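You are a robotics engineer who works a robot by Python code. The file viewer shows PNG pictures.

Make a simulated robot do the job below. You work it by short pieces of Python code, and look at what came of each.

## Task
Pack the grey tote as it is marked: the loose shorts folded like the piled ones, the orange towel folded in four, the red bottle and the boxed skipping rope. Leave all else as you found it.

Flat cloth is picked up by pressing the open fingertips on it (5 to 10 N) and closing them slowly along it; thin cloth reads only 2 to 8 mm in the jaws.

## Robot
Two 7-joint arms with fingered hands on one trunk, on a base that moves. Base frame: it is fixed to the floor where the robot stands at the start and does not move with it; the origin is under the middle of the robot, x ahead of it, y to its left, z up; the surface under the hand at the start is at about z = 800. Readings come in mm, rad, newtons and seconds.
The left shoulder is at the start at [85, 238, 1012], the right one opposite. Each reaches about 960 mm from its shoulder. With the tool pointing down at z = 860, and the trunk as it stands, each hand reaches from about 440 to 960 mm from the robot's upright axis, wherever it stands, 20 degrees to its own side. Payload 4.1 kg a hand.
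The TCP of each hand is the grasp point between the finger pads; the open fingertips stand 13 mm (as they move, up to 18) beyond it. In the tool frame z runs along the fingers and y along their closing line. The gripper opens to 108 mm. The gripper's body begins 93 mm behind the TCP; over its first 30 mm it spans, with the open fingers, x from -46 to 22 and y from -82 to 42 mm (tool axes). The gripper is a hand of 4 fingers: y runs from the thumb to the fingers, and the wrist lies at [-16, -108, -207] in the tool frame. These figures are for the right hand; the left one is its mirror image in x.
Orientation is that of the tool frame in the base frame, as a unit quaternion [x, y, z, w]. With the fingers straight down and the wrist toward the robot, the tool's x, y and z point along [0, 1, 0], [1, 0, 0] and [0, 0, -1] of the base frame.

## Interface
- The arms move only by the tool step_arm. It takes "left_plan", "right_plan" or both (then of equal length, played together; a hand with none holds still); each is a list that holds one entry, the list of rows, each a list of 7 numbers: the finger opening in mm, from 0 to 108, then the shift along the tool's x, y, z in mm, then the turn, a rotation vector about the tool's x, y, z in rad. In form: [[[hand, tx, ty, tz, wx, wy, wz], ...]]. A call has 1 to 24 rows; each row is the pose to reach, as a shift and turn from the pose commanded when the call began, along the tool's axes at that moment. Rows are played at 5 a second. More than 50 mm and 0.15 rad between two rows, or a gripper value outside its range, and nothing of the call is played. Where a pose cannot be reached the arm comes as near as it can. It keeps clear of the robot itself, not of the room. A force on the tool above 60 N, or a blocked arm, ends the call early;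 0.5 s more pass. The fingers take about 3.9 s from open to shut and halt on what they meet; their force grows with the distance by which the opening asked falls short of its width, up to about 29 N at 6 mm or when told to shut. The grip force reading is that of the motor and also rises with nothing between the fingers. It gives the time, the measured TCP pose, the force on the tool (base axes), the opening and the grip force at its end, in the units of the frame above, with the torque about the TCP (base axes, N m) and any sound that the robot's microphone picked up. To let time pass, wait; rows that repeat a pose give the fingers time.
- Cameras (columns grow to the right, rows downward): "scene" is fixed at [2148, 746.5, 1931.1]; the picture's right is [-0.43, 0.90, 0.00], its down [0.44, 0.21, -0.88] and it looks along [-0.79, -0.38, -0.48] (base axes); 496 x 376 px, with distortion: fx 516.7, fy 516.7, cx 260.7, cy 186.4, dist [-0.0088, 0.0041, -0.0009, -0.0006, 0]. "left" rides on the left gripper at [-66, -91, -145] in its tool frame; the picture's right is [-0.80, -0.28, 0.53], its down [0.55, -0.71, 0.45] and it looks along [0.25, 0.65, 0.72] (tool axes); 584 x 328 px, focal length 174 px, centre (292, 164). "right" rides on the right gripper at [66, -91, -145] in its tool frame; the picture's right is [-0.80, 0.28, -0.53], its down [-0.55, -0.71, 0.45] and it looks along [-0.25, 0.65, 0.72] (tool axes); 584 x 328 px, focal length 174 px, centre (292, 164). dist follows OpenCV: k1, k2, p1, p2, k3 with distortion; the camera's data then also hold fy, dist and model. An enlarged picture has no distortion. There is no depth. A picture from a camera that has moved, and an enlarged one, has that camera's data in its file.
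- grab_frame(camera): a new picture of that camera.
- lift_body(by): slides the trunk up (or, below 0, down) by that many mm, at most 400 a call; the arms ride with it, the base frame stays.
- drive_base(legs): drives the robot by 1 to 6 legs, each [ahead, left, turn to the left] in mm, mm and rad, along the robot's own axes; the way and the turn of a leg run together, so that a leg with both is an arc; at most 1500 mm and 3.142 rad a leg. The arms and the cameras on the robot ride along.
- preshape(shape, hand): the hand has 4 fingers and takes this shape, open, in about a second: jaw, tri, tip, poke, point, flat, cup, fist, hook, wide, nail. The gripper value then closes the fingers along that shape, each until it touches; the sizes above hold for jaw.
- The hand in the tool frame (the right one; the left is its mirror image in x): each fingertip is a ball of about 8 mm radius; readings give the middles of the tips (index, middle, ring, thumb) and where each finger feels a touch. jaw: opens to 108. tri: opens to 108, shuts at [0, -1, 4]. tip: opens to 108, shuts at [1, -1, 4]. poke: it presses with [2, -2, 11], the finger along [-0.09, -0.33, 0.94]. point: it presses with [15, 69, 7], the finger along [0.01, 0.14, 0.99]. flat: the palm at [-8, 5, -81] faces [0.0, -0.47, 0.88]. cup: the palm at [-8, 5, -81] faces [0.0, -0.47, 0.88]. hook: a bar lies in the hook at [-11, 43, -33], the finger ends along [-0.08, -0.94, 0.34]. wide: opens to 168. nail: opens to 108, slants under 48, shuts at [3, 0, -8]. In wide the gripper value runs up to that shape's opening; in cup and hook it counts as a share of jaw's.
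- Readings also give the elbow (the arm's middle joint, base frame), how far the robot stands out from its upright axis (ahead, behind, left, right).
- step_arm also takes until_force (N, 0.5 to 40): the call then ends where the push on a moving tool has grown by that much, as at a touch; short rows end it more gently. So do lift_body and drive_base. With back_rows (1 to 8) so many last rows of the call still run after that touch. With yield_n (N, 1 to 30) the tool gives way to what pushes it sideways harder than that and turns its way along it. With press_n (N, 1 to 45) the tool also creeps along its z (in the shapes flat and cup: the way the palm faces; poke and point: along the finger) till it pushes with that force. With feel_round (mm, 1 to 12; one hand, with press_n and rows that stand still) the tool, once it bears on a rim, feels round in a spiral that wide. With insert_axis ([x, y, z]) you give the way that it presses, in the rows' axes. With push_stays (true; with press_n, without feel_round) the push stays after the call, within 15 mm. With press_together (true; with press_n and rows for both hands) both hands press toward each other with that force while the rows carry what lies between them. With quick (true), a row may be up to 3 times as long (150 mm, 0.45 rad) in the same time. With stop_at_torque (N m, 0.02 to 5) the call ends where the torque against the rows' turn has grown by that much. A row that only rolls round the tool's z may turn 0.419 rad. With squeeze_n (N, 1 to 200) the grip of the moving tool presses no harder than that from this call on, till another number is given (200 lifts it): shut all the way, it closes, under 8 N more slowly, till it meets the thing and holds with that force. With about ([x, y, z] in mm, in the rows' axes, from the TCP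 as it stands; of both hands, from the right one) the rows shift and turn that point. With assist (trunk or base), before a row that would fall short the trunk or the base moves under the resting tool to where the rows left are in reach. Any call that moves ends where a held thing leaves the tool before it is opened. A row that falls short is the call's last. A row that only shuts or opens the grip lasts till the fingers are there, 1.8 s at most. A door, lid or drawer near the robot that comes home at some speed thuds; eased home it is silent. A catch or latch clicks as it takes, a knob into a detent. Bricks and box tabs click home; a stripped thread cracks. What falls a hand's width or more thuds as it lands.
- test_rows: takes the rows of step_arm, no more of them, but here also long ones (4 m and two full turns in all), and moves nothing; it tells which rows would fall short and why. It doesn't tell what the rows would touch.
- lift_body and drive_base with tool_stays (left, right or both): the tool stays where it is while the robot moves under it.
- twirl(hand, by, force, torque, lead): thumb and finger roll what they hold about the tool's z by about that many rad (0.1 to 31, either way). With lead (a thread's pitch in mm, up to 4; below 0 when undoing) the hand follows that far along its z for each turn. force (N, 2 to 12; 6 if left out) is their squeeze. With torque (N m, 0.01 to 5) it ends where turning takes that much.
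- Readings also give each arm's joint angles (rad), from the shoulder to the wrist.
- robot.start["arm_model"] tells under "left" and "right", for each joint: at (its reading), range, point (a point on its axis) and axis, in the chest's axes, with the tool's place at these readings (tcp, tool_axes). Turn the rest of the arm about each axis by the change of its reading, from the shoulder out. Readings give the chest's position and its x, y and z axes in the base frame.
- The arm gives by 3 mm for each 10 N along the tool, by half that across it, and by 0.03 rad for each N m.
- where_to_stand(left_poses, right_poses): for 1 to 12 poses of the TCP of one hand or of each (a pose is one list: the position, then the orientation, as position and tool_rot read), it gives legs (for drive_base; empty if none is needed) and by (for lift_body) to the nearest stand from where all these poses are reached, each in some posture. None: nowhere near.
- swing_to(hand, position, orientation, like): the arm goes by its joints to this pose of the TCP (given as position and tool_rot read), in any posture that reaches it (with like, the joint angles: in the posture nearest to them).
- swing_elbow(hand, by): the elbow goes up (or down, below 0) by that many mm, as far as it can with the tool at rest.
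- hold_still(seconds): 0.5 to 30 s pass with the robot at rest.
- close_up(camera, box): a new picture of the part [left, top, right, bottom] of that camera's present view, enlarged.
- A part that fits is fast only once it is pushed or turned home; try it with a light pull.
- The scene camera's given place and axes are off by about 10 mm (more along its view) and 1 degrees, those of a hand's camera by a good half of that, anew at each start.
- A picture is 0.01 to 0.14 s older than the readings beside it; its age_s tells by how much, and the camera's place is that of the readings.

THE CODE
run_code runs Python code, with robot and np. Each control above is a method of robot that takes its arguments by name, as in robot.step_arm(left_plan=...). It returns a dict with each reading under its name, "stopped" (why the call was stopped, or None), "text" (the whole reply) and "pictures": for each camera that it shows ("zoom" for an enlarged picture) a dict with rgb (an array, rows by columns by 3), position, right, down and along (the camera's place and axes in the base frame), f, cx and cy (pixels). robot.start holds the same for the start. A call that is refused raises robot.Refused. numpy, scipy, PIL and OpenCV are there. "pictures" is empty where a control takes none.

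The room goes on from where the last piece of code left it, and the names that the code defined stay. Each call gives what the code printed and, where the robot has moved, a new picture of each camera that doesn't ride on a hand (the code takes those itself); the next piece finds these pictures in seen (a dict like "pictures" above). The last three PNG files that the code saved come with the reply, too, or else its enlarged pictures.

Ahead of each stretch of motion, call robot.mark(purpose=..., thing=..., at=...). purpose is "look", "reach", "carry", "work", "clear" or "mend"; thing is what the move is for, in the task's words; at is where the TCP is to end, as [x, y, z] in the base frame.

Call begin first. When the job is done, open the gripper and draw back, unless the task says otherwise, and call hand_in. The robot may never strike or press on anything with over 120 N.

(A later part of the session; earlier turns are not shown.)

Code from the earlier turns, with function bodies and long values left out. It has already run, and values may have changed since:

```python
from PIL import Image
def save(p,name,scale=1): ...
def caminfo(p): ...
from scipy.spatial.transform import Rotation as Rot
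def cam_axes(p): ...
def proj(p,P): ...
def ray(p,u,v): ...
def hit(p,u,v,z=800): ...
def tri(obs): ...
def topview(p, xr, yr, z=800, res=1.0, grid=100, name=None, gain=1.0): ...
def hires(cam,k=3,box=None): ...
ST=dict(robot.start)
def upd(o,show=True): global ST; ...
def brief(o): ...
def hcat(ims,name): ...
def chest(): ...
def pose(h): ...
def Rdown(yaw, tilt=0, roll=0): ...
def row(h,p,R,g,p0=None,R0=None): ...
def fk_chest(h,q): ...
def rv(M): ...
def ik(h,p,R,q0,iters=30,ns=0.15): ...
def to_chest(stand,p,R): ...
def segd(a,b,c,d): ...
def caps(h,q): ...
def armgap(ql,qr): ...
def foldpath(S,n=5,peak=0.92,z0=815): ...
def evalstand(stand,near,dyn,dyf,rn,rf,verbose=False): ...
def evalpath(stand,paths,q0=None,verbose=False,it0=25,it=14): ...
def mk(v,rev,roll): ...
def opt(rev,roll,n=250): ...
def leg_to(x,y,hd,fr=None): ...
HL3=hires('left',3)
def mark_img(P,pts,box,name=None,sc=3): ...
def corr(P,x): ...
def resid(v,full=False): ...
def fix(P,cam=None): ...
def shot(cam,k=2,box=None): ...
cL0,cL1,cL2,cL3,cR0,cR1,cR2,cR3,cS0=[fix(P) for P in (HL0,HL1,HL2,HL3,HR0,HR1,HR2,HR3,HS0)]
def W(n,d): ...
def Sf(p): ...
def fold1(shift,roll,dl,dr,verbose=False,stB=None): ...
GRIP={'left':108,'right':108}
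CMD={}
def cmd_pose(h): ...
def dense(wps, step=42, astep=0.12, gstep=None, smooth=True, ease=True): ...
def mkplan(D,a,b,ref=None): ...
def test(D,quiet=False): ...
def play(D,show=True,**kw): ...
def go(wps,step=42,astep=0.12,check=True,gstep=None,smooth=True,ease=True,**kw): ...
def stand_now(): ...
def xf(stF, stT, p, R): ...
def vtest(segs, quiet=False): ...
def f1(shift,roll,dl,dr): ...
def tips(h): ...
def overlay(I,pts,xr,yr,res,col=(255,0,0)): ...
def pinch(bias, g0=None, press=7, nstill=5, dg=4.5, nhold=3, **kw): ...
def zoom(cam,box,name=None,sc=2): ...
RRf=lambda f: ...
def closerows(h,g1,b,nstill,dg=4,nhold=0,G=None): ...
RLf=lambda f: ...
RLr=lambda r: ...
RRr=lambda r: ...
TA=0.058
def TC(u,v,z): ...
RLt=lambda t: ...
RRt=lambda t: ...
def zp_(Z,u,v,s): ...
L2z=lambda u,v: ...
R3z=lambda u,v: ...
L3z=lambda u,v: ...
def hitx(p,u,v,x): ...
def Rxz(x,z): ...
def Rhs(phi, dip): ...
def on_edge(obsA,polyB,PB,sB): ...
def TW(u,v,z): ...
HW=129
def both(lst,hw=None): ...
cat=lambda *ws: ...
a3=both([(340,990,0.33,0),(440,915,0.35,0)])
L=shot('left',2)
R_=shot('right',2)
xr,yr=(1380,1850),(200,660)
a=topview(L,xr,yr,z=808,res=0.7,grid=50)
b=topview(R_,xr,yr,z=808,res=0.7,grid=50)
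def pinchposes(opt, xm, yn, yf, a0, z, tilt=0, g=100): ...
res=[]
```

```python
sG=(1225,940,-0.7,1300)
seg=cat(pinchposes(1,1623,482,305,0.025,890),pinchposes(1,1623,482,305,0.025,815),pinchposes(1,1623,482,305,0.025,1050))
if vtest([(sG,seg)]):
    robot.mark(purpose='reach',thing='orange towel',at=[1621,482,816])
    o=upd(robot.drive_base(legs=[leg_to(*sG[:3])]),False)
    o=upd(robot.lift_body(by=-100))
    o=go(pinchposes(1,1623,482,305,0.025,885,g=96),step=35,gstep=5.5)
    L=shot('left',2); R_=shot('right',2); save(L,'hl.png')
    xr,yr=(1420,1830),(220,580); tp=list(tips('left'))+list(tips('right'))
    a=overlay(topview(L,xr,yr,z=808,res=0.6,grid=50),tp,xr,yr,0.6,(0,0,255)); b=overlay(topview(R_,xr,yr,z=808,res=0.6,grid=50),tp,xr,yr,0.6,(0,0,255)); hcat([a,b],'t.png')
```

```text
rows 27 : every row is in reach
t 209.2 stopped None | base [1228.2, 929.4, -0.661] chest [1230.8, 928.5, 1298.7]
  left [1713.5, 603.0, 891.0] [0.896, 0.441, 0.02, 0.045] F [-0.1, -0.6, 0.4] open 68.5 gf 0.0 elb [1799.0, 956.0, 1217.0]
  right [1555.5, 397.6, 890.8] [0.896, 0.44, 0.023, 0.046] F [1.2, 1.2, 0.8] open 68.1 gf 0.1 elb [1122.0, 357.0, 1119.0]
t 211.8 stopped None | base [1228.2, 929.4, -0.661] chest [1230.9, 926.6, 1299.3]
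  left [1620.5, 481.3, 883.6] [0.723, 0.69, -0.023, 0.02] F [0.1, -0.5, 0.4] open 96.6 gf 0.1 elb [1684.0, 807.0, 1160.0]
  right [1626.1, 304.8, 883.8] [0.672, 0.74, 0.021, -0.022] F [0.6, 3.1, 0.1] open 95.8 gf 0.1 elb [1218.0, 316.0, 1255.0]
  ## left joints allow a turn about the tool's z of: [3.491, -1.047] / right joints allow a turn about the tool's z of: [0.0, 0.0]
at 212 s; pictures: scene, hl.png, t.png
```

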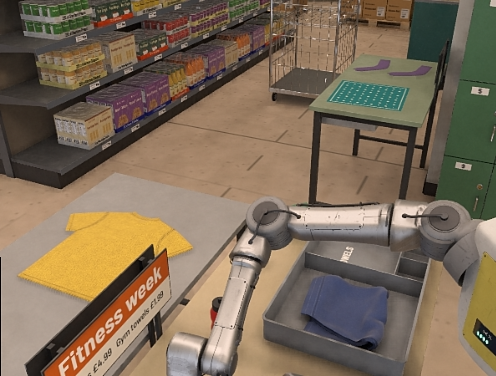

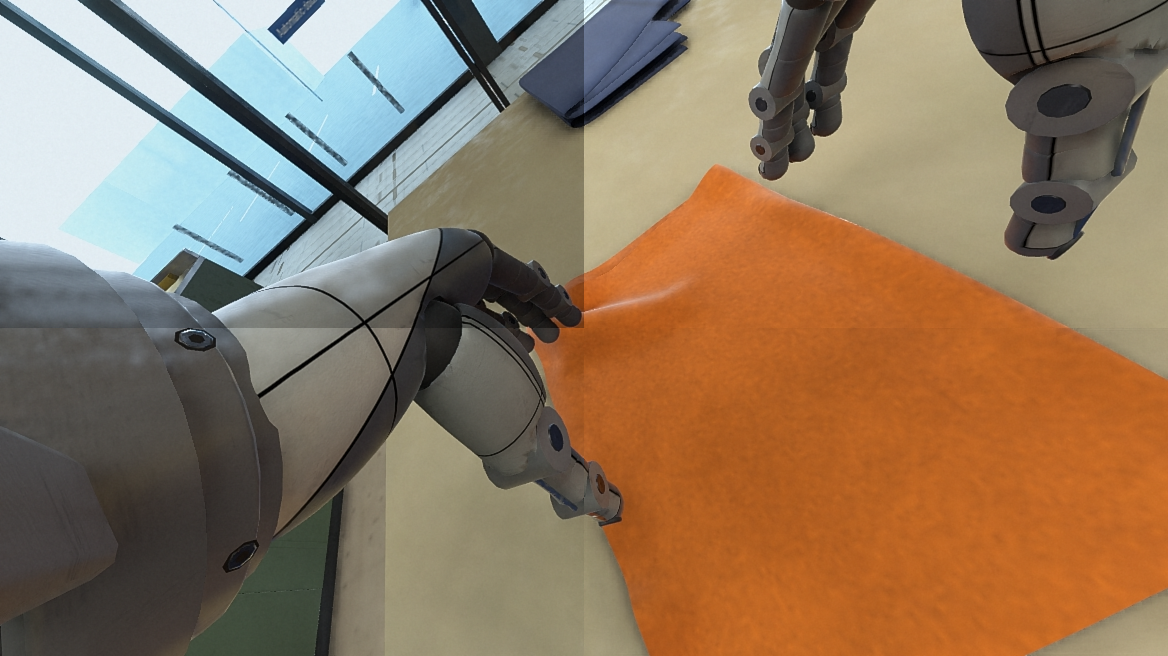

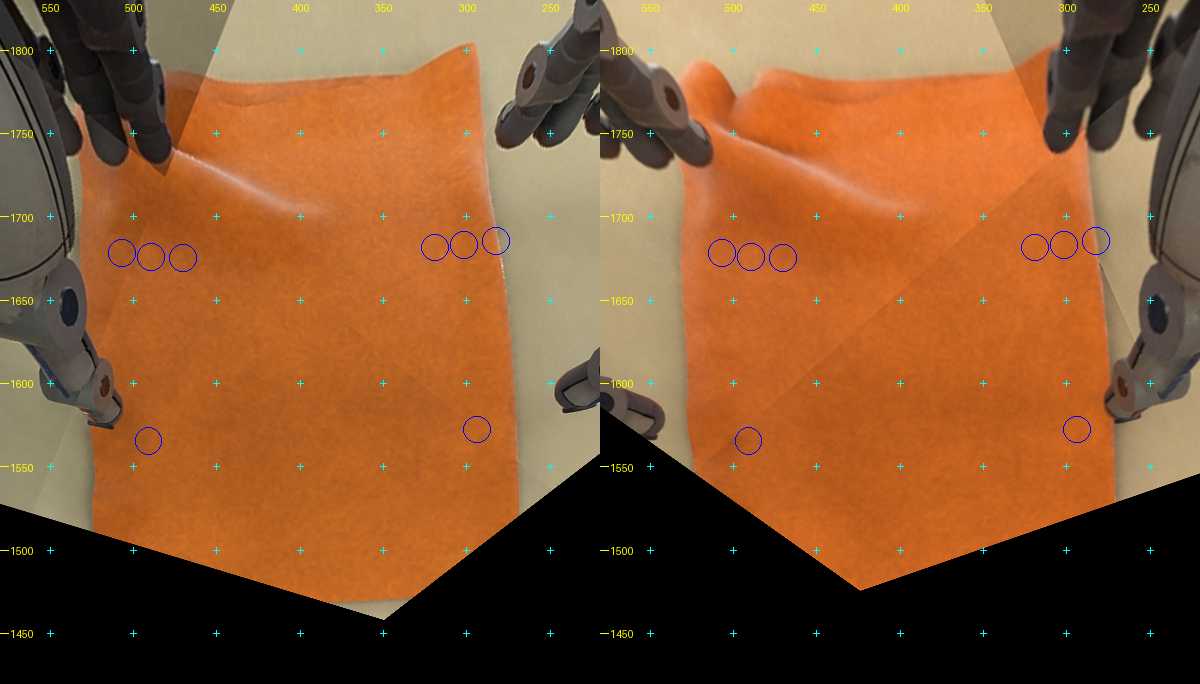

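```python
print(ST['right_joint angles'],ST['left_joint angles'])
w=pinchposes(1,1624.5,483,309,0.03,823,g=96)
o=go(w,step=22)
robot.mark(purpose='work',thing='orange towel',at=[1622,483,818])
o=upd(robot.step_arm(left_plan=closerows('left',28,0,5),right_plan=closerows('right',28,0,5),press_n=8)); GRIP.update(left=28,right=28); CMD.clear()
L=shot('left',1); R_=shot('right',1); save(L,'hl.png',2); save(R_,'hr.png',2)
print(np.round(tips('left')),np.round(tips('right')))
```

```text
[1.136, 1.021, -1.564, 1.585, 1.44, -0.417, 0.096] [1.213, 0.126, -1.588, 1.539, 0.674, -1.728, 2.377]
t 213.8 stopped None | base [1228.2, 929.4, -0.661] chest [1230.9, 926.8, 1299.8]
  left [1621.6, 482.2, 822.5] [0.721, 0.692, -0.023, 0.023] F [-1.1, -1.2, 1.7] open 96.6 gf 0.0 elb [1665.0, 809.0, 1130.0]
  right [1626.9, 309.0, 822.5] [0.672, 0.74, 0.021, -0.022] F [3.2, 2.4, 0.3] open 95.8 gf 0.0 elb [1233.0, 328.0, 1215.0]
  ## left joints allow a turn about the tool's z of: [3.142, -1.047] / right joints allow a turn about the tool's z of: [0.0, 0.0]
t 226.9 stopped None | base [1228.1, 929.4, -0.661] chest [1229.4, 928.6, 1300.0]
  left [1621.4, 481.3, 817.4] [0.721, 0.692, -0.023, 0.024] F [-0.5, -2.4, 10.0] open 28.5 gf 9.8 elb [1661.0, 808.0, 1126.0]
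  right [1628.0, 309.4, 817.1] [0.669, 0.742, 0.02, -0.021] F [3.5, 2.7, 9.0] open 19.6 gf 1.8 elb [1237.0, 330.0, 1210.0]
  ## left joints allow a turn about the tool's z of: [3.142, -0.873] / right joints allow a turn about the tool's z of: [0.0, 0.0]
[[1642.  472.  814.]
 [1643.  490.  813.]
 [1645.  508.  816.]
 [1599.  483.  815.]] [[1644.  320.  814.]
 [1648.  302.  813.]
 [1646.  283.  814.]
 [1615.  308.  815.]]
at 228 s; pictures: scene, hl.png, hr.png
```

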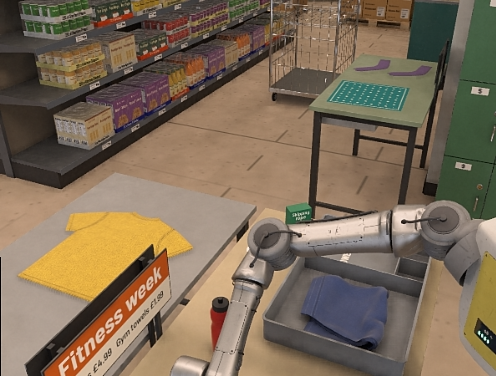

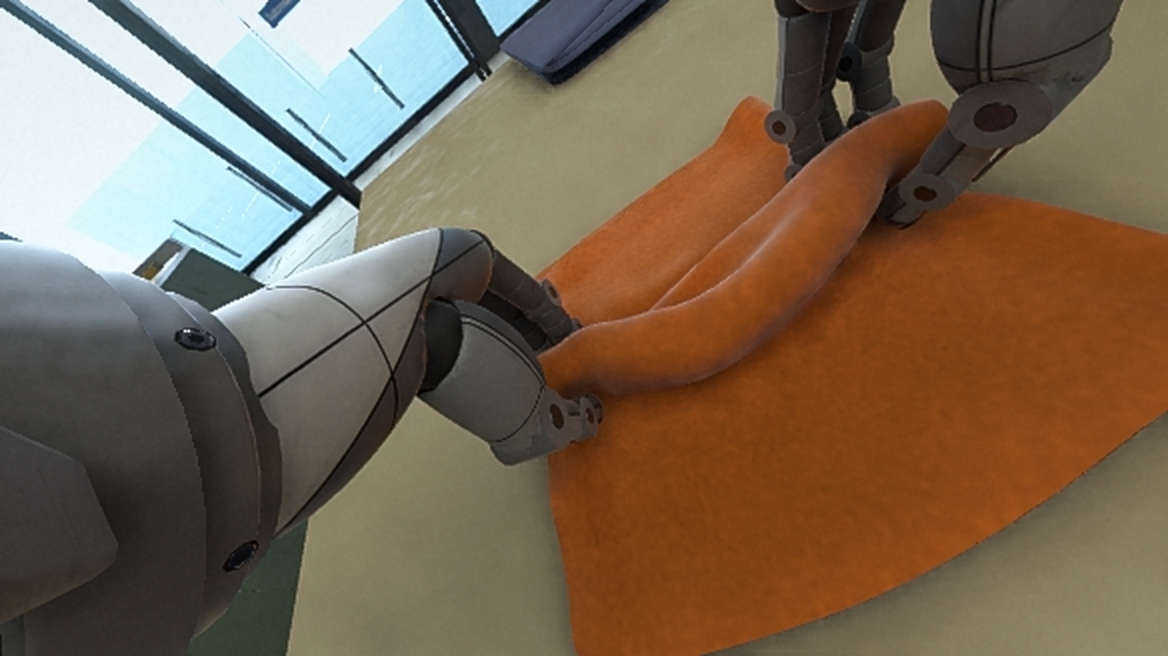

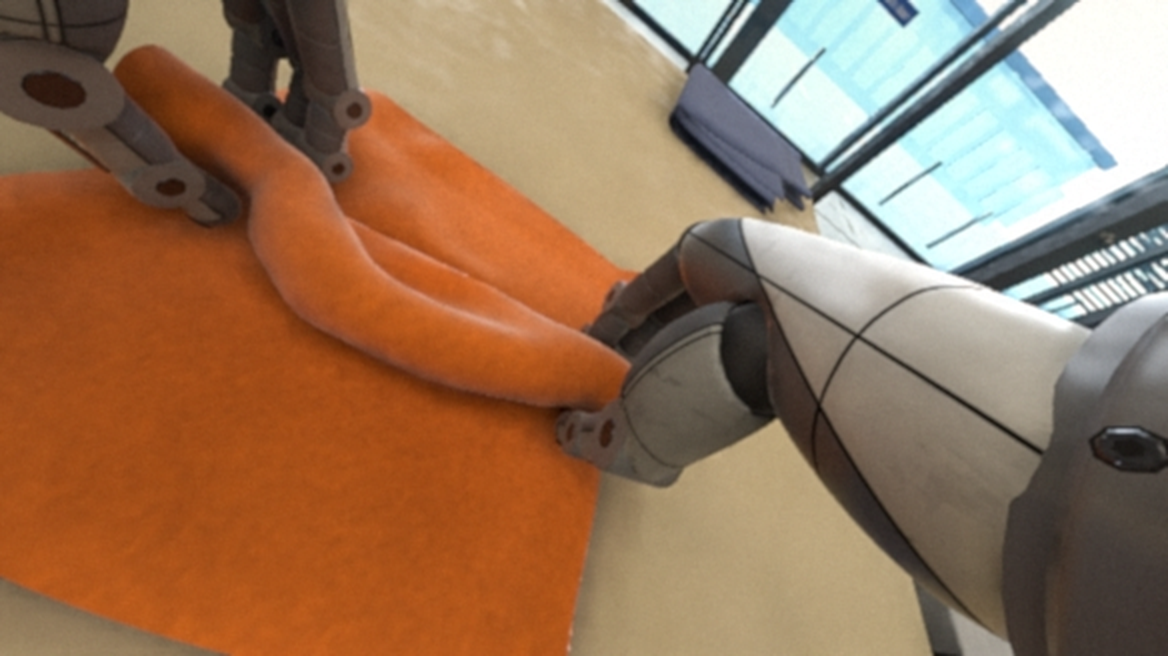

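```python
n=5
pl=[[[float(g),0,0,0,0,0,0] for g in list(np.linspace(28,0,n+1)[1:])+[0,0]]]; pr=[[[float(g),0,0,0,0,0,0] for g in list(np.linspace(20,0,n+1)[1:])+[0,0]]]
o=upd(robot.step_arm(left_plan=pl,right_plan=pr,press_n=7,squeeze_n=20)); GRIP.update(left=0,right=0); CMD.clear()
robot.mark(purpose='carry',thing='orange towel',at=[655,476,835])
w=cat(pinchposes(1,1624.5,482,309,0.03,840,g=0),pinchposes(1,1624.5,482,309,0.03,1040,g=0))
o=go(w,step=[12,24])
L=shot('left',2); R_=shot('right',2); save(L,'hl.png'); save(R_,'hr.png'); print(ST['right_joint angles'],ST['left_joint angles'])
```

```text
t 230.0 stopped None | base [1228.2, 929.4, -0.661] chest [1230.1, 928.5, 1299.9]
  left [1621.7, 481.7, 817.3] [0.721, 0.692, -0.021, 0.024] F [1.0, -2.5, 8.1] open 12.9 gf 19.9 elb [1661.0, 808.0, 1126.0]
  right [1628.2, 309.4, 816.8] [0.669, 0.742, 0.02, -0.021] F [3.5, 3.8, 8.0] open 13.3 gf 19.9 elb [1237.0, 330.0, 1209.0]
  ## left joints allow a turn about the tool's z of: [3.142, -0.873] / right joints allow a turn about the tool's z of: [0.0, 0.0]
t 233.6 stopped None | base [1228.2, 929.4, -0.661] chest [1230.9, 926.5, 1300.1]
  left [1621.8, 482.2, 1037.5] [0.721, 0.692, -0.02, 0.02] F [-1.9, -2.2, -0.4] open 10.0 gf 19.8 elb [1715.0, 789.0, 1307.0]
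  right [1626.2, 308.8, 1036.1] [0.673, 0.739, 0.021, -0.023] F [0.7, 3.3, -0.7] open 11.5 gf 19.9 elb [1188.0, 309.0, 1338.1]
  ## left joints allow a turn about the tool's z of: [1.92, -0.698] / right joints allow a turn about the tool's z of: [0.524, -1.92]
[1.323, 1.185, -1.471, 1.775, 1.569, -0.632, 0.134] [1.571, 0.253, -1.545, 1.773, 1.052, -1.784, 2.48]
at 234 s; pictures: scene, hl.png, hr.png
```

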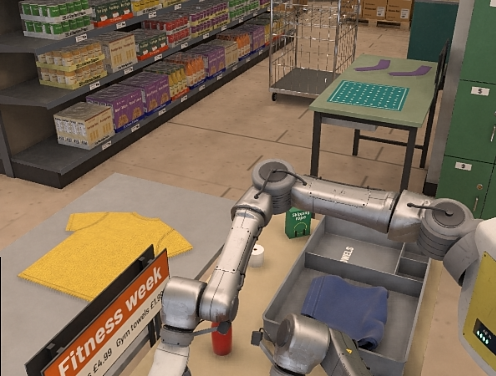

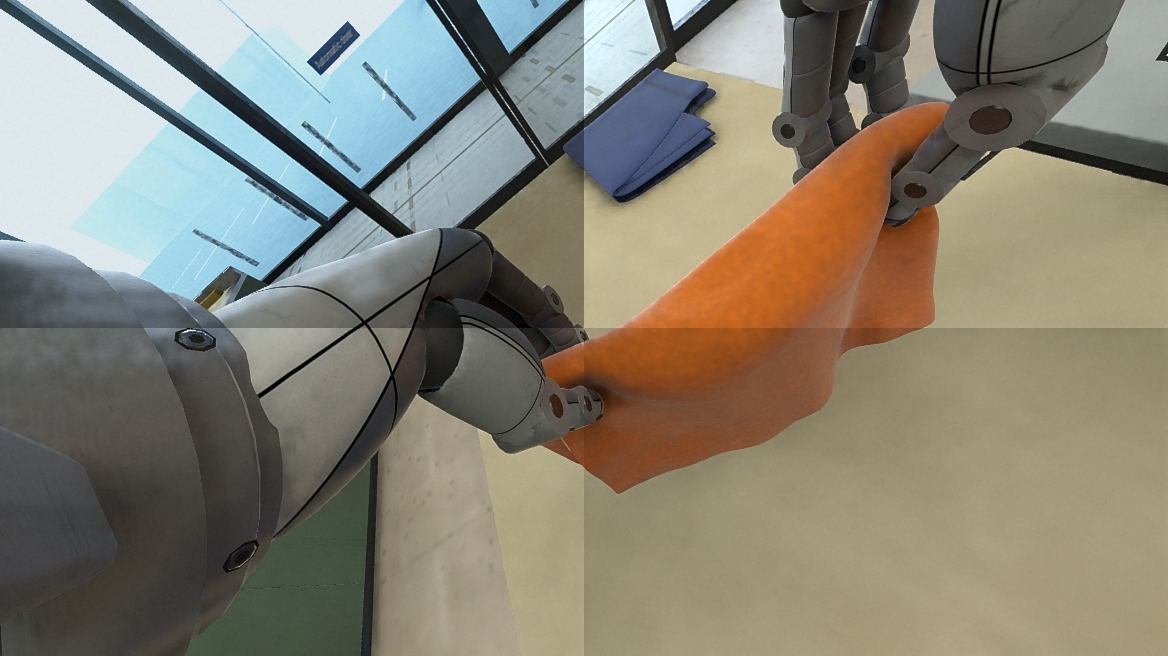

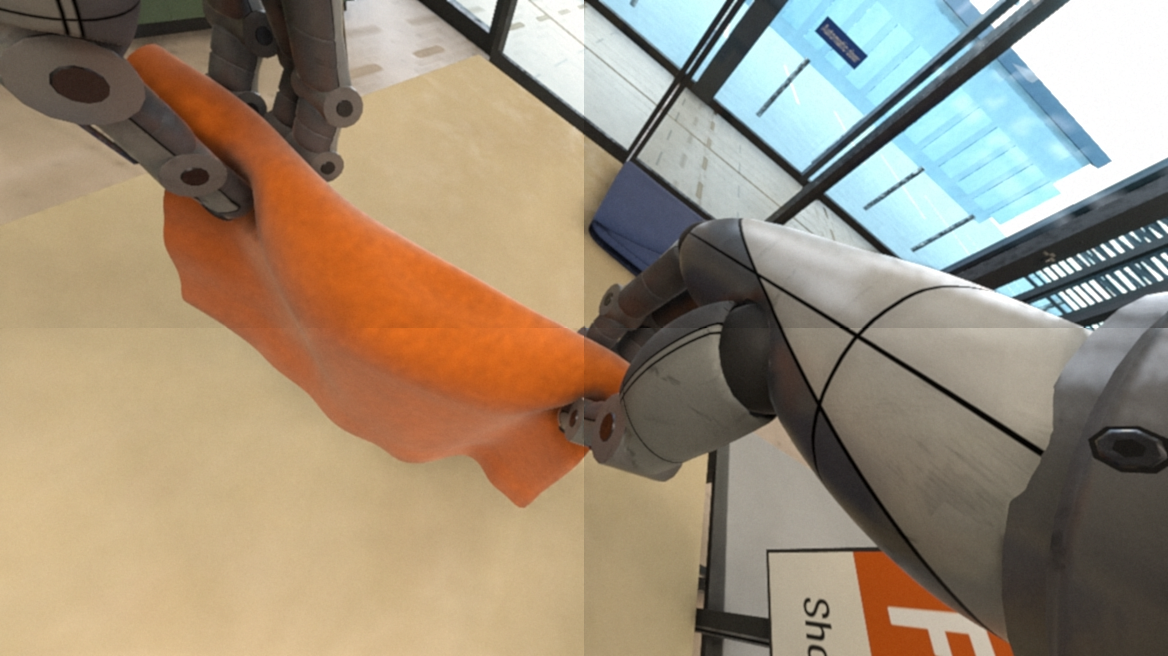

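```python
def torobot(P,st):
    Q=dict(P); Rz=Rot.from_euler('z',-st[2]); Q['position']=Rz.apply(np.array(P['position'])-[st[0],st[1],0])
    for k in('right','down','along'): Q[k]=Rz.apply(P[k])
    return Q
A0=torobot(cL0,(0.9,-3.7,-0.002)); A3=torobot(cL3,(1421,975.7,-1.047))
print(tri([(A0,1556,936),(A3,1505,912)]))
for z in (100,200): print(z,np.round(hit(A0,1556,936,z)),np.round(hit(A0,1752,873,z)),np.round(hit(A0,1553,984,z)))
print('leg foot',np.round(hit(cL1,980,447,0)),np.round(hit(cL1,998,462,0)), ST['stands out'])
Image.fromarray(HL3['rgb'][860:984,1460:1752]).resize((1168,496),Image.LANCZOS).save('z1.png')
Image.fromarray(seen['scene']['rgb']).resize((992,752),Image.LANCZOS).save('z2.png')
```

```text
(array([272.6, 113.5,  78.3]), array([5.3, 5.3]))
100 [273. 122. 100.] [276. -60. 100.] [241. 157. 100.]
200 [291. 141. 200.] [293. -23. 200.] [262. 172. 200.]
leg foot [527. 633.   0.] [492. 632.   0.] [760.0, 290.0, 300.0, 600.0]
at 234 s; pictures: z1.png, z2.png
```

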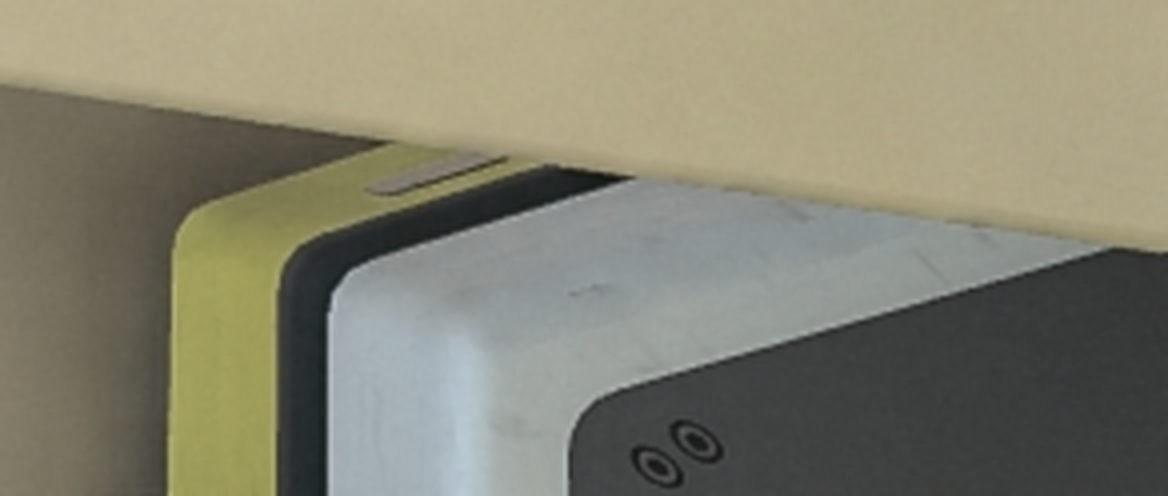

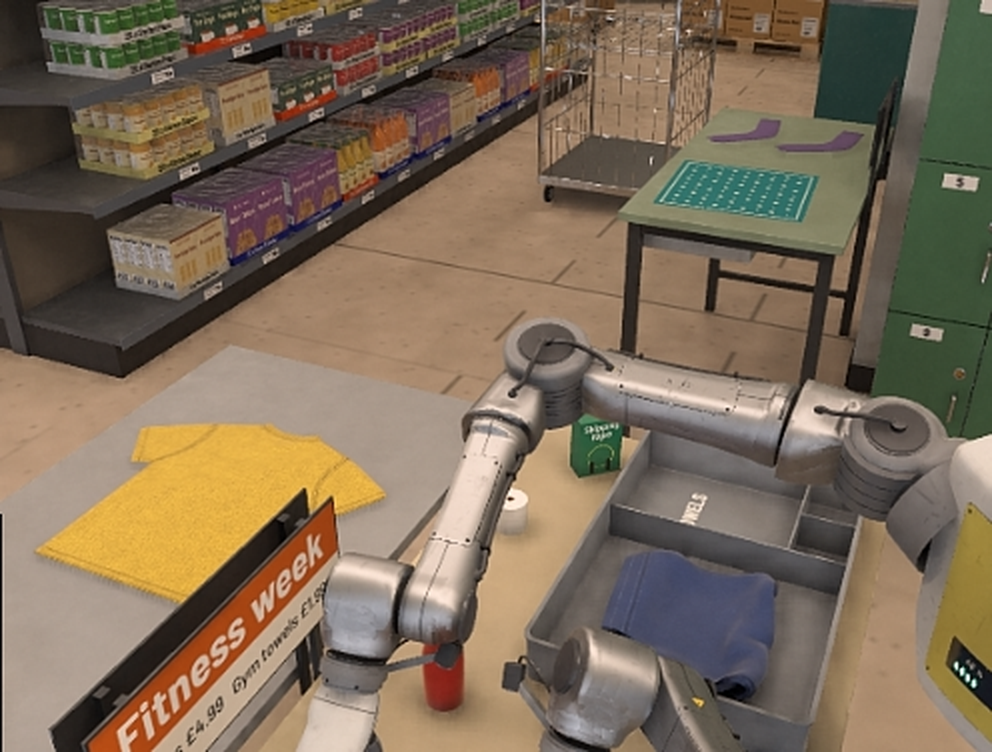

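```python
sH=(315,962,-0.63,1300)
def layT(x,z,tilt,g=0,ym=389): 
    y=ym+(x-680)*TA
    return pinchposes(1,x,y+87,y-87,TA,z,tilt,g)
lay=cat(layT(762,945,0),layT(745,905,0.03),layT(700,862,0.08),layT(655,833,0.12),layT(650,850,0.1,40),layT(670,1000,0.05,60))
if vtest([(sH,lay)]):
    l1=leg_to(560,1015,-0.645); l2=leg_to(*sH[:3],fr=(560,1015,-0.645))
    o=upd(robot.drive_base(legs=[l1,l2]))
    Zs=zoom('scene',[285,130,450,300],'z1.png',2.4)
    L=shot('left',2); R_=shot('right',2); save(L,'hl.png')
    xr,yr=(500,900),(180,680)
    a=topview(L,xr,yr,z=872,res=0.7,grid=50); b=topview(R_,xr,yr,z=872,res=0.7,grid=50); hcat([a,b],'t.png')
```

```text
rows 12 : every row is in reach
t 239.6 stopped None | base [321.7, 965.7, -0.634] chest [326.0, 960.3, 1300.1]
  left [727.0, 524.7, 1037.6] [0.713, 0.701, -0.02, 0.018] F [-0.2, -2.6, 0.4] open 10.0 gf 20.4 elb [812.0, 834.0, 1307.0]
  right [735.3, 352.1, 1035.7] [0.664, 0.747, 0.02, -0.023] F [1.4, 3.5, -0.7] open 11.5 gf 20.4 elb [297.0, 342.0, 1338.0]
at 241 s; pictures: scene, z1.png, hl.png, t.png
```

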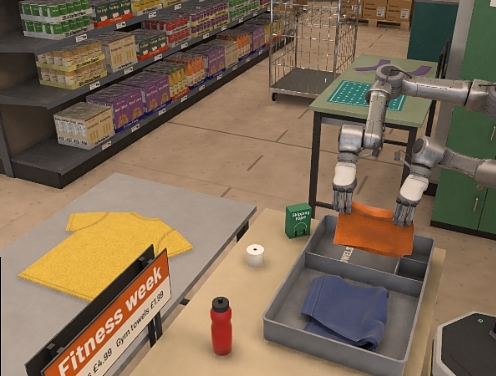

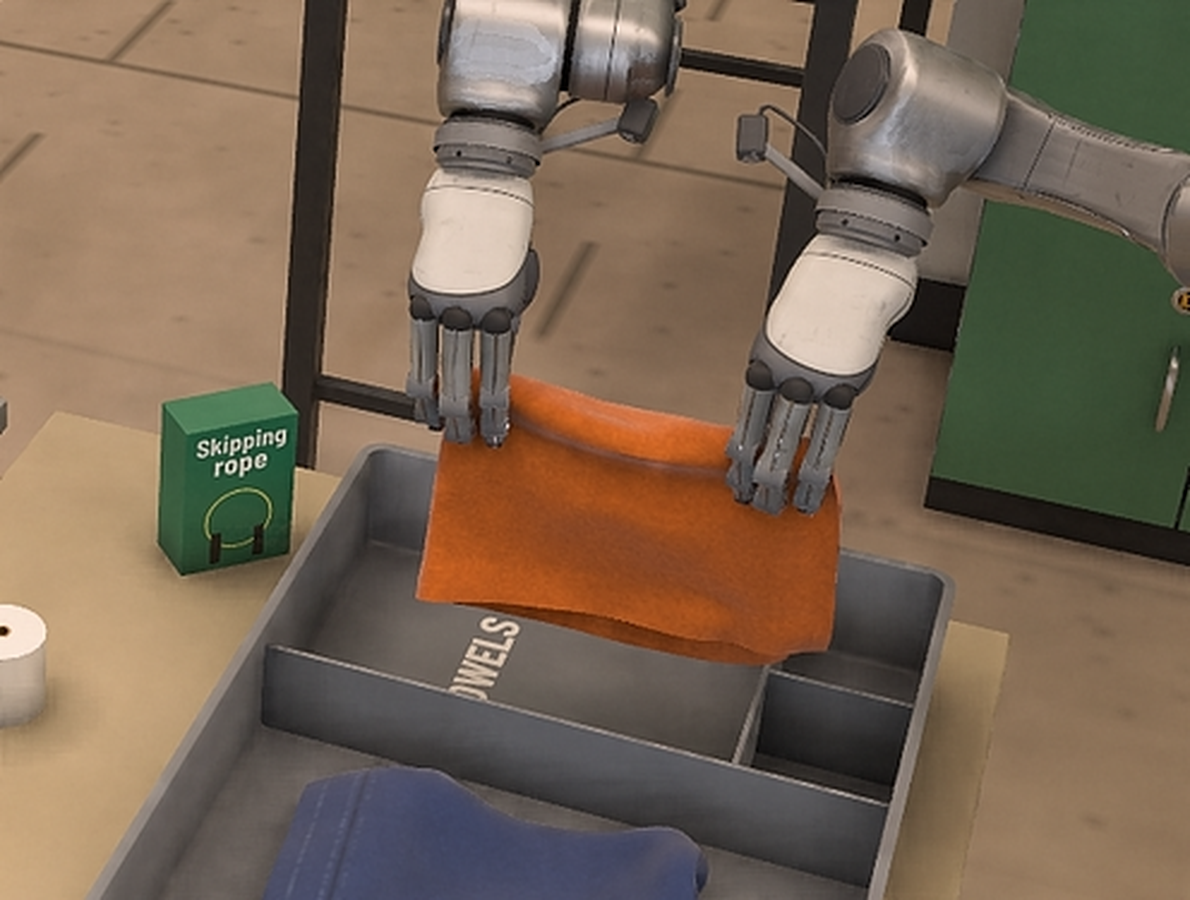

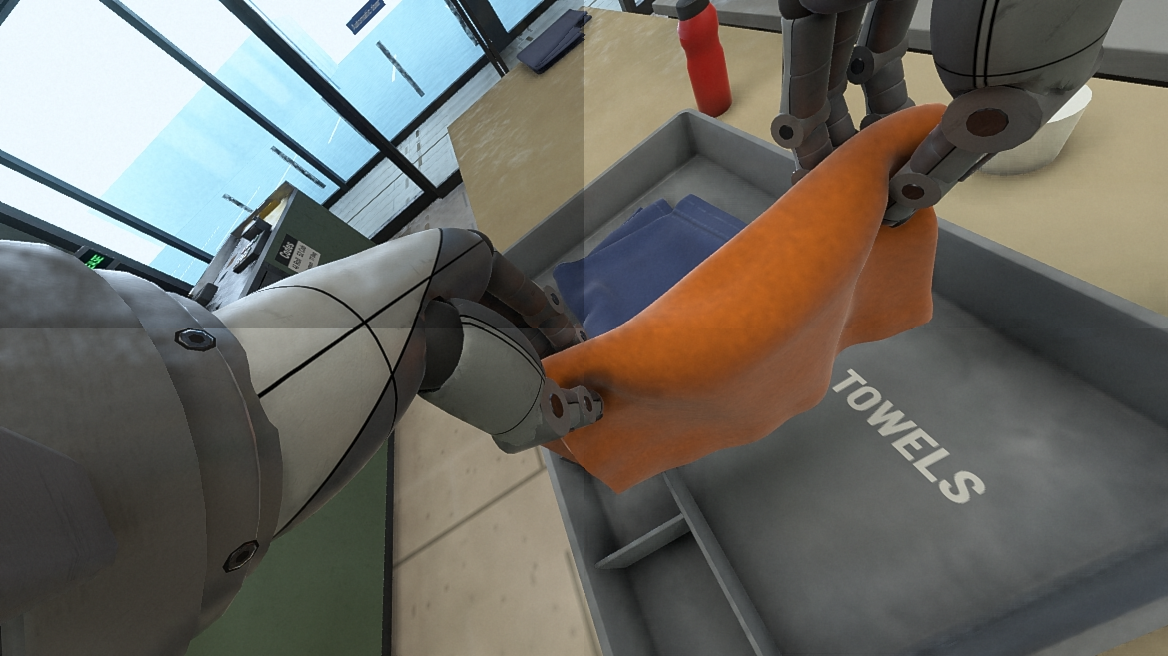

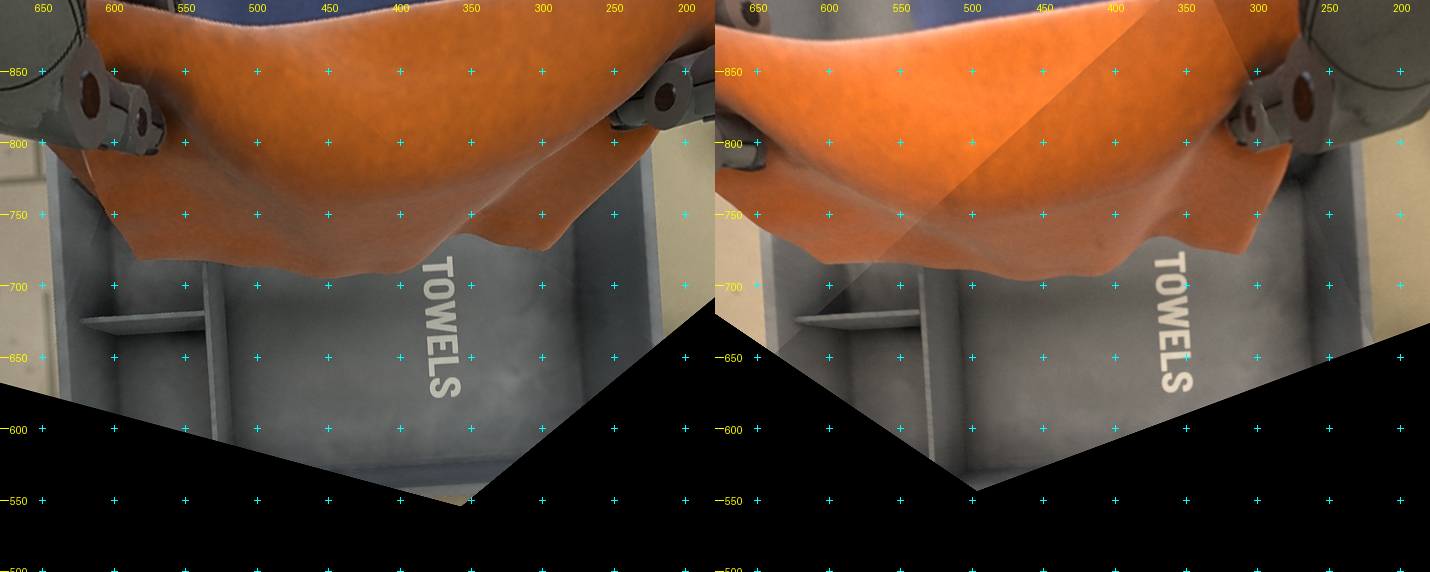

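```python
print('near',tri([(L,618,493),(R_,183,298)])); print('far',tri([(L,933,321),(R_,522,506)]))
def hitpl(p,u,v,x): return np.round(hitx(p,u,v,x))
print('scene far',hitpl(Zs,417/2.4,598/2.4,745),'scene near',hitpl(Zs,828/2.4,648/2.4,735),'near top',hitpl(Zs,840/2.4,500/2.4,728),'far top',hitpl(Zs,445/2.4,430/2.4,738))
print('pocket T',tri([(L,686,517),(cR1,489,419)]), 'pocket outer',tri([(L,599,566),(cR1,387,377)]))
print('divider far top',np.round(hit(cS0,918,757,866)))
a=topview(cL0,(500,900),(180,680),z=802,res=0.7,grid=50,gain=1.4); b=topview(cR1,(500,900),(180,680),z=802,res=0.7,grid=50); hcat([a,b],'t.png')
```

```text
near (array([700.7, 559.4, 938.6]), array([0.7, 0.7]))
far (array([707.3, 328.2, 929.3]), array([0.8, 0.8]))
scene far [745. 321. 891.] scene near [735. 577. 930.] near top [ 728.  568. 1031.] far top [ 738.  328. 1017.]
pocket T (array([681.6, 537.3, 868.3]), array([2.1, 2.1])) pocket outer (array([677.1, 627.3, 860.6]), array([0.7, 0.7]))
divider far top [804. 244. 866.]
at 241 s; pictures: t.png
```

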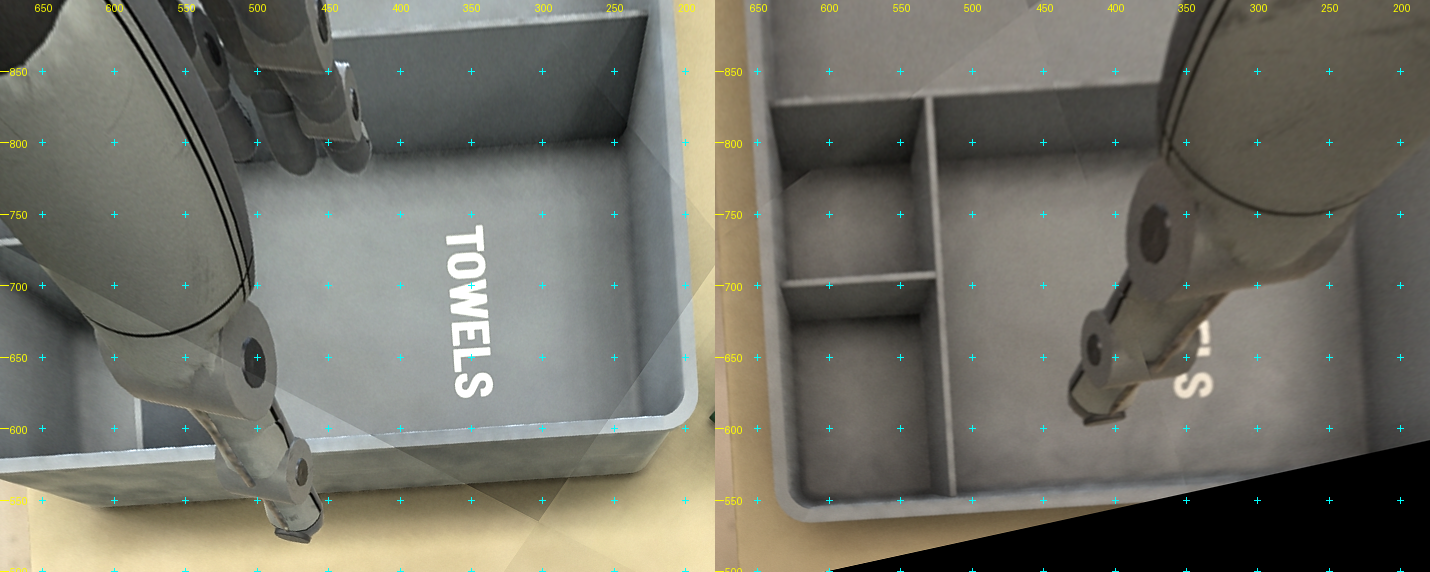

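```python
lT=lambda x,z,t,g=0: layT(x,z,t,g,ym=379)
lay=cat(lT(742,1015,0.25),lT(746,945,0.42),lT(726,910,0.42),lT(688,868,0.34),lT(660,837,0.25))
if test(dense(cat(lay,lT(658,850,0.22,38),lT(675,1000,0.05,60)))):
    o=go(lay,step=[22,22,16,16,14],astep=0.08)
    Zs=zoom('scene',[285,170,450,310],'z1.png',2.4)
    L=shot('left',1); R_=shot('right',1); save(L,'hl.png',2); save(R_,'hr.png',2)
```

```text
rows 12 : left hand would fall short: row 7 (row 7: the arm would meet the robot's body; short by 6.0 mm and 0.017 rad; another posture of the arm reaches the last pose; with assist the robot looks for a place from which the rows are in reach)
at 241 s; pictures: scene
```

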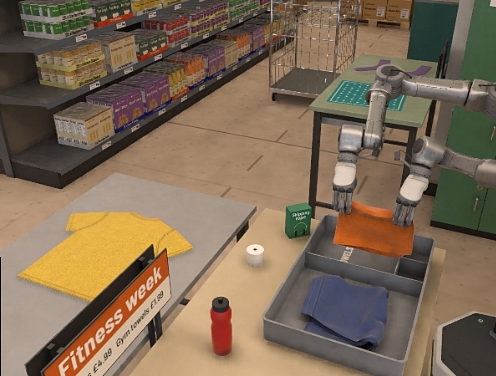

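```python
ok=False
for t1,t2,t3,t4 in((0.42,0.38,0.28,0.18),(0.4,0.34,0.24,0.14),(0.36,0.3,0.18,0.1)):
    lay=cat(lT(742,1015,0.25),lT(746,945,t1),lT(726,910,t2),lT(688,868,t3),lT(660,837,t4))
    print(t1,t2,t3,t4)
    if test(dense(cat(lay,lT(658,850,t4,38),lT(675,1000,0.05,60)),step=[22,22,16,16,14,30,40],astep=0.08)): ok=True; break
if ok:
    o=go(lay,step=[22,22,16,16,14],astep=0.08)
    Zs=zoom('scene',[285,170,450,310],'z1.png',2.4)
    L=shot('left',1); R_=shot('right',1); save(L,'hl.png',2); save(R_,'hr.png',2)
```

```text
0.42 0.38 0.28 0.18
rows 21 : every row is in reach
t 245.1 stopped None | base [321.8, 965.8, -0.634] chest [324.2, 960.1, 1300.0]
  left [654.6, 464.3, 838.0] [0.708, 0.699, 0.041, 0.088] F [0.4, -1.7, 2.1] open 7.8 gf 20.2 elb [662.0, 776.0, 1155.0]
  right [664.3, 291.0, 838.2] [0.654, 0.75, 0.088, 0.036] F [2.4, 3.3, 2.7] open 10.4 gf 20.2 elb [249.0, 355.0, 1201.0]
  ## left joints allow a turn about the tool's z of: [3.142, 0.0] / right joints allow a turn about the tool's z of: [0.0, -1.222]
at 245 s; pictures: scene, z1.png, hl.png, hr.png
```

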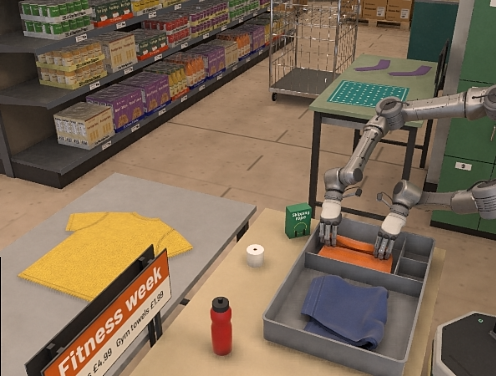

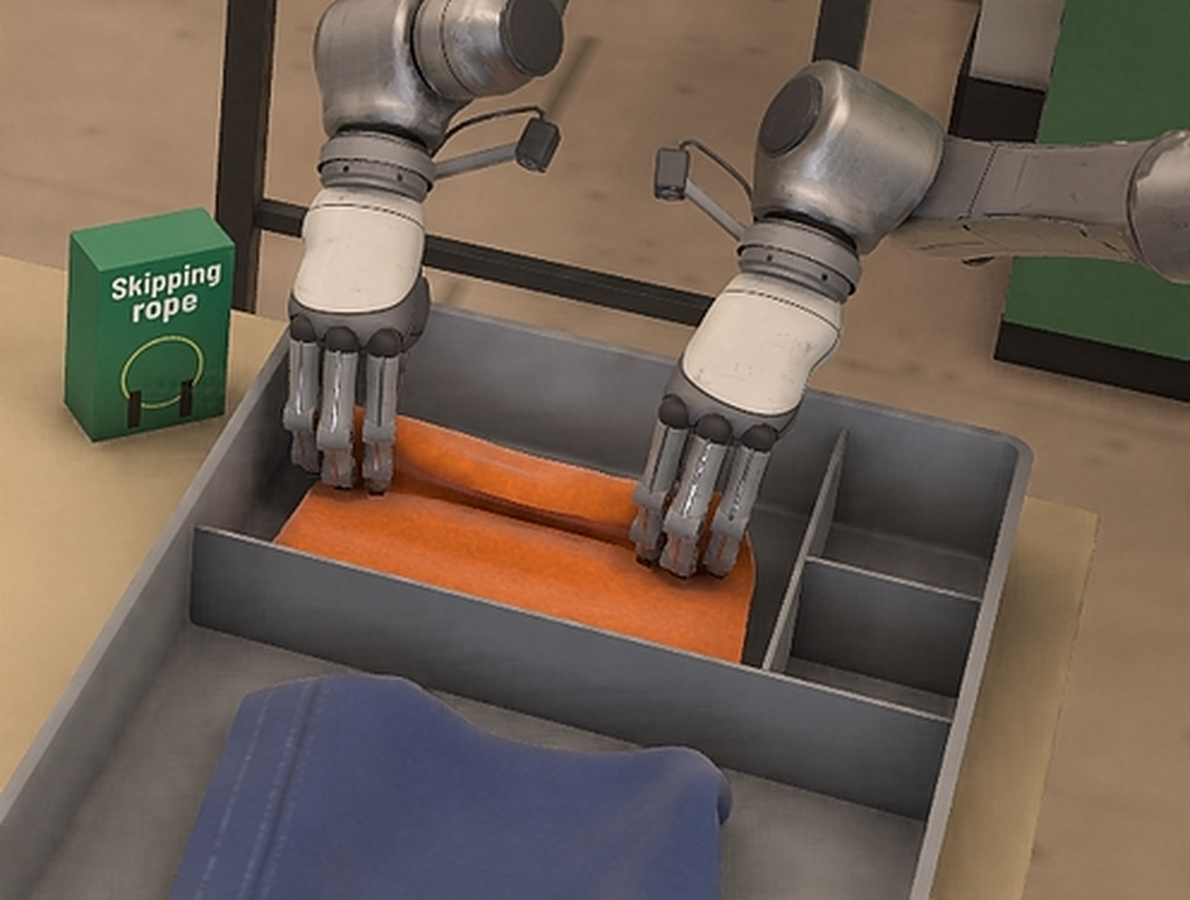

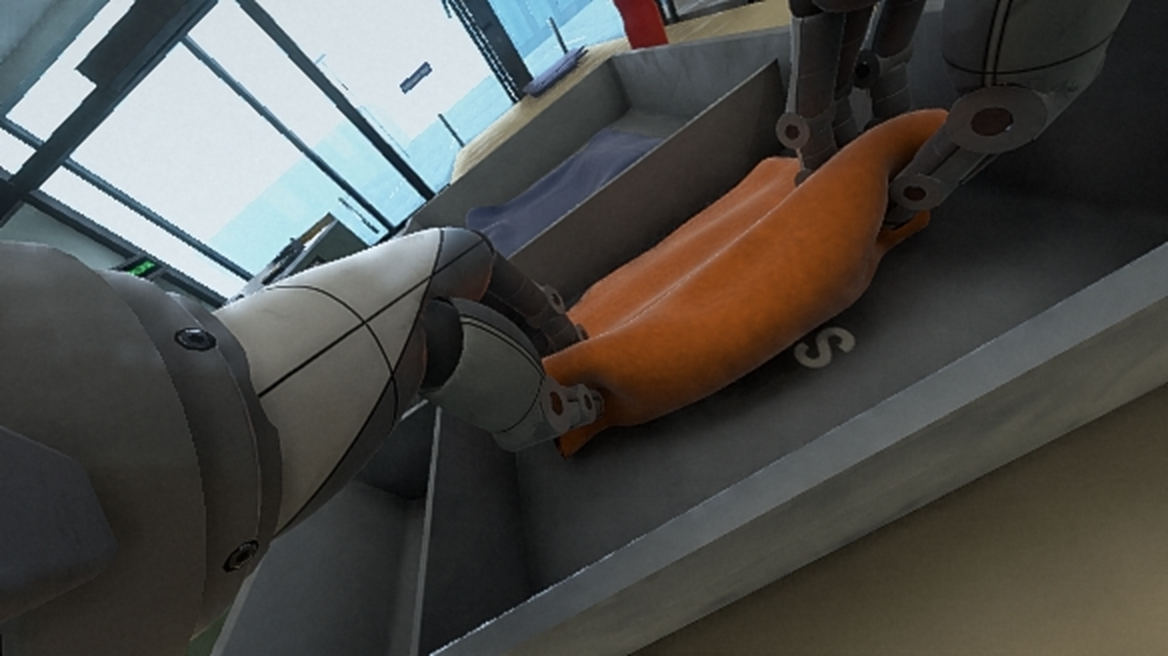

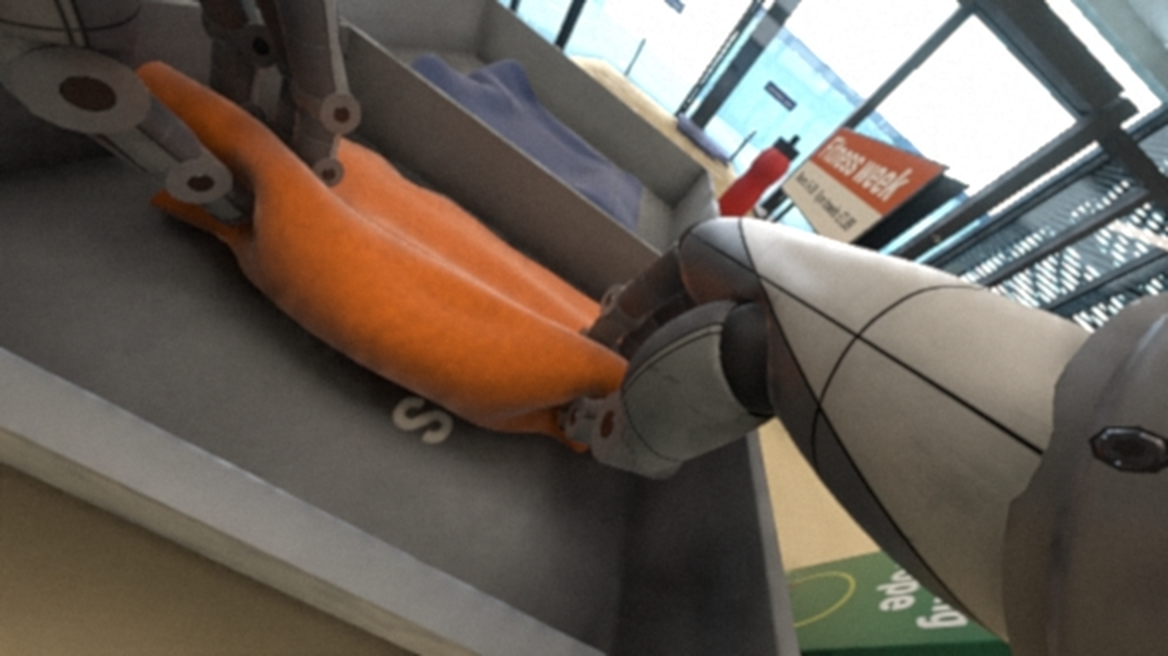

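```python
robot.mark(purpose='clear',thing='orange towel',at=[650,480,1010])
rel=cat(lT(657,841,0.16,22),lT(651,858,0.12,40),lT(648,900,0.08,52))
rel['left'].append(([655,500,1010],Rdown(TA-0.15,0,-0.06),65)); rel['right'].append(([665,255,1010],Rdown(TA,0,0.06),65))
o=go(rel,step=30,gstep=5.5,ease=False,squeeze_n=200)
Zs=zoom('scene',[285,190,450,310],'z1.png',2.4)
L=shot('left',2); R_=shot('right',2); save(L,'hl.png')
xr,yr=(520,840),(200,580)
a=topview(L,xr,yr,z=815,res=0.55,grid=50); b=topview(R_,xr,yr,z=815,res=0.55,grid=50); hcat([a,b],'t.png')
```

```text
t 249.1 stopped None | base [321.8, 965.8, -0.634] chest [324.9, 959.8, 1300.6]
  left [655.5, 500.5, 1009.8] [0.738, 0.674, -0.021, 0.022] F [-1.8, -3.1, 1.1] open 62.5 gf 0.0 elb [770.0, 798.0, 1282.0]
  right [665.1, 255.8, 1009.8] [0.686, 0.727, 0.02, -0.021] F [2.3, 1.9, 0.8] open 65.1 gf 0.1 elb [248.0, 339.0, 1325.0]
  ## left joints allow a turn about the tool's z of: [3.316, -0.698] / right joints allow a turn about the tool's z of: [0.175, -1.396]
at 249 s; pictures: scene, z1.png, hl.png, t.png
```

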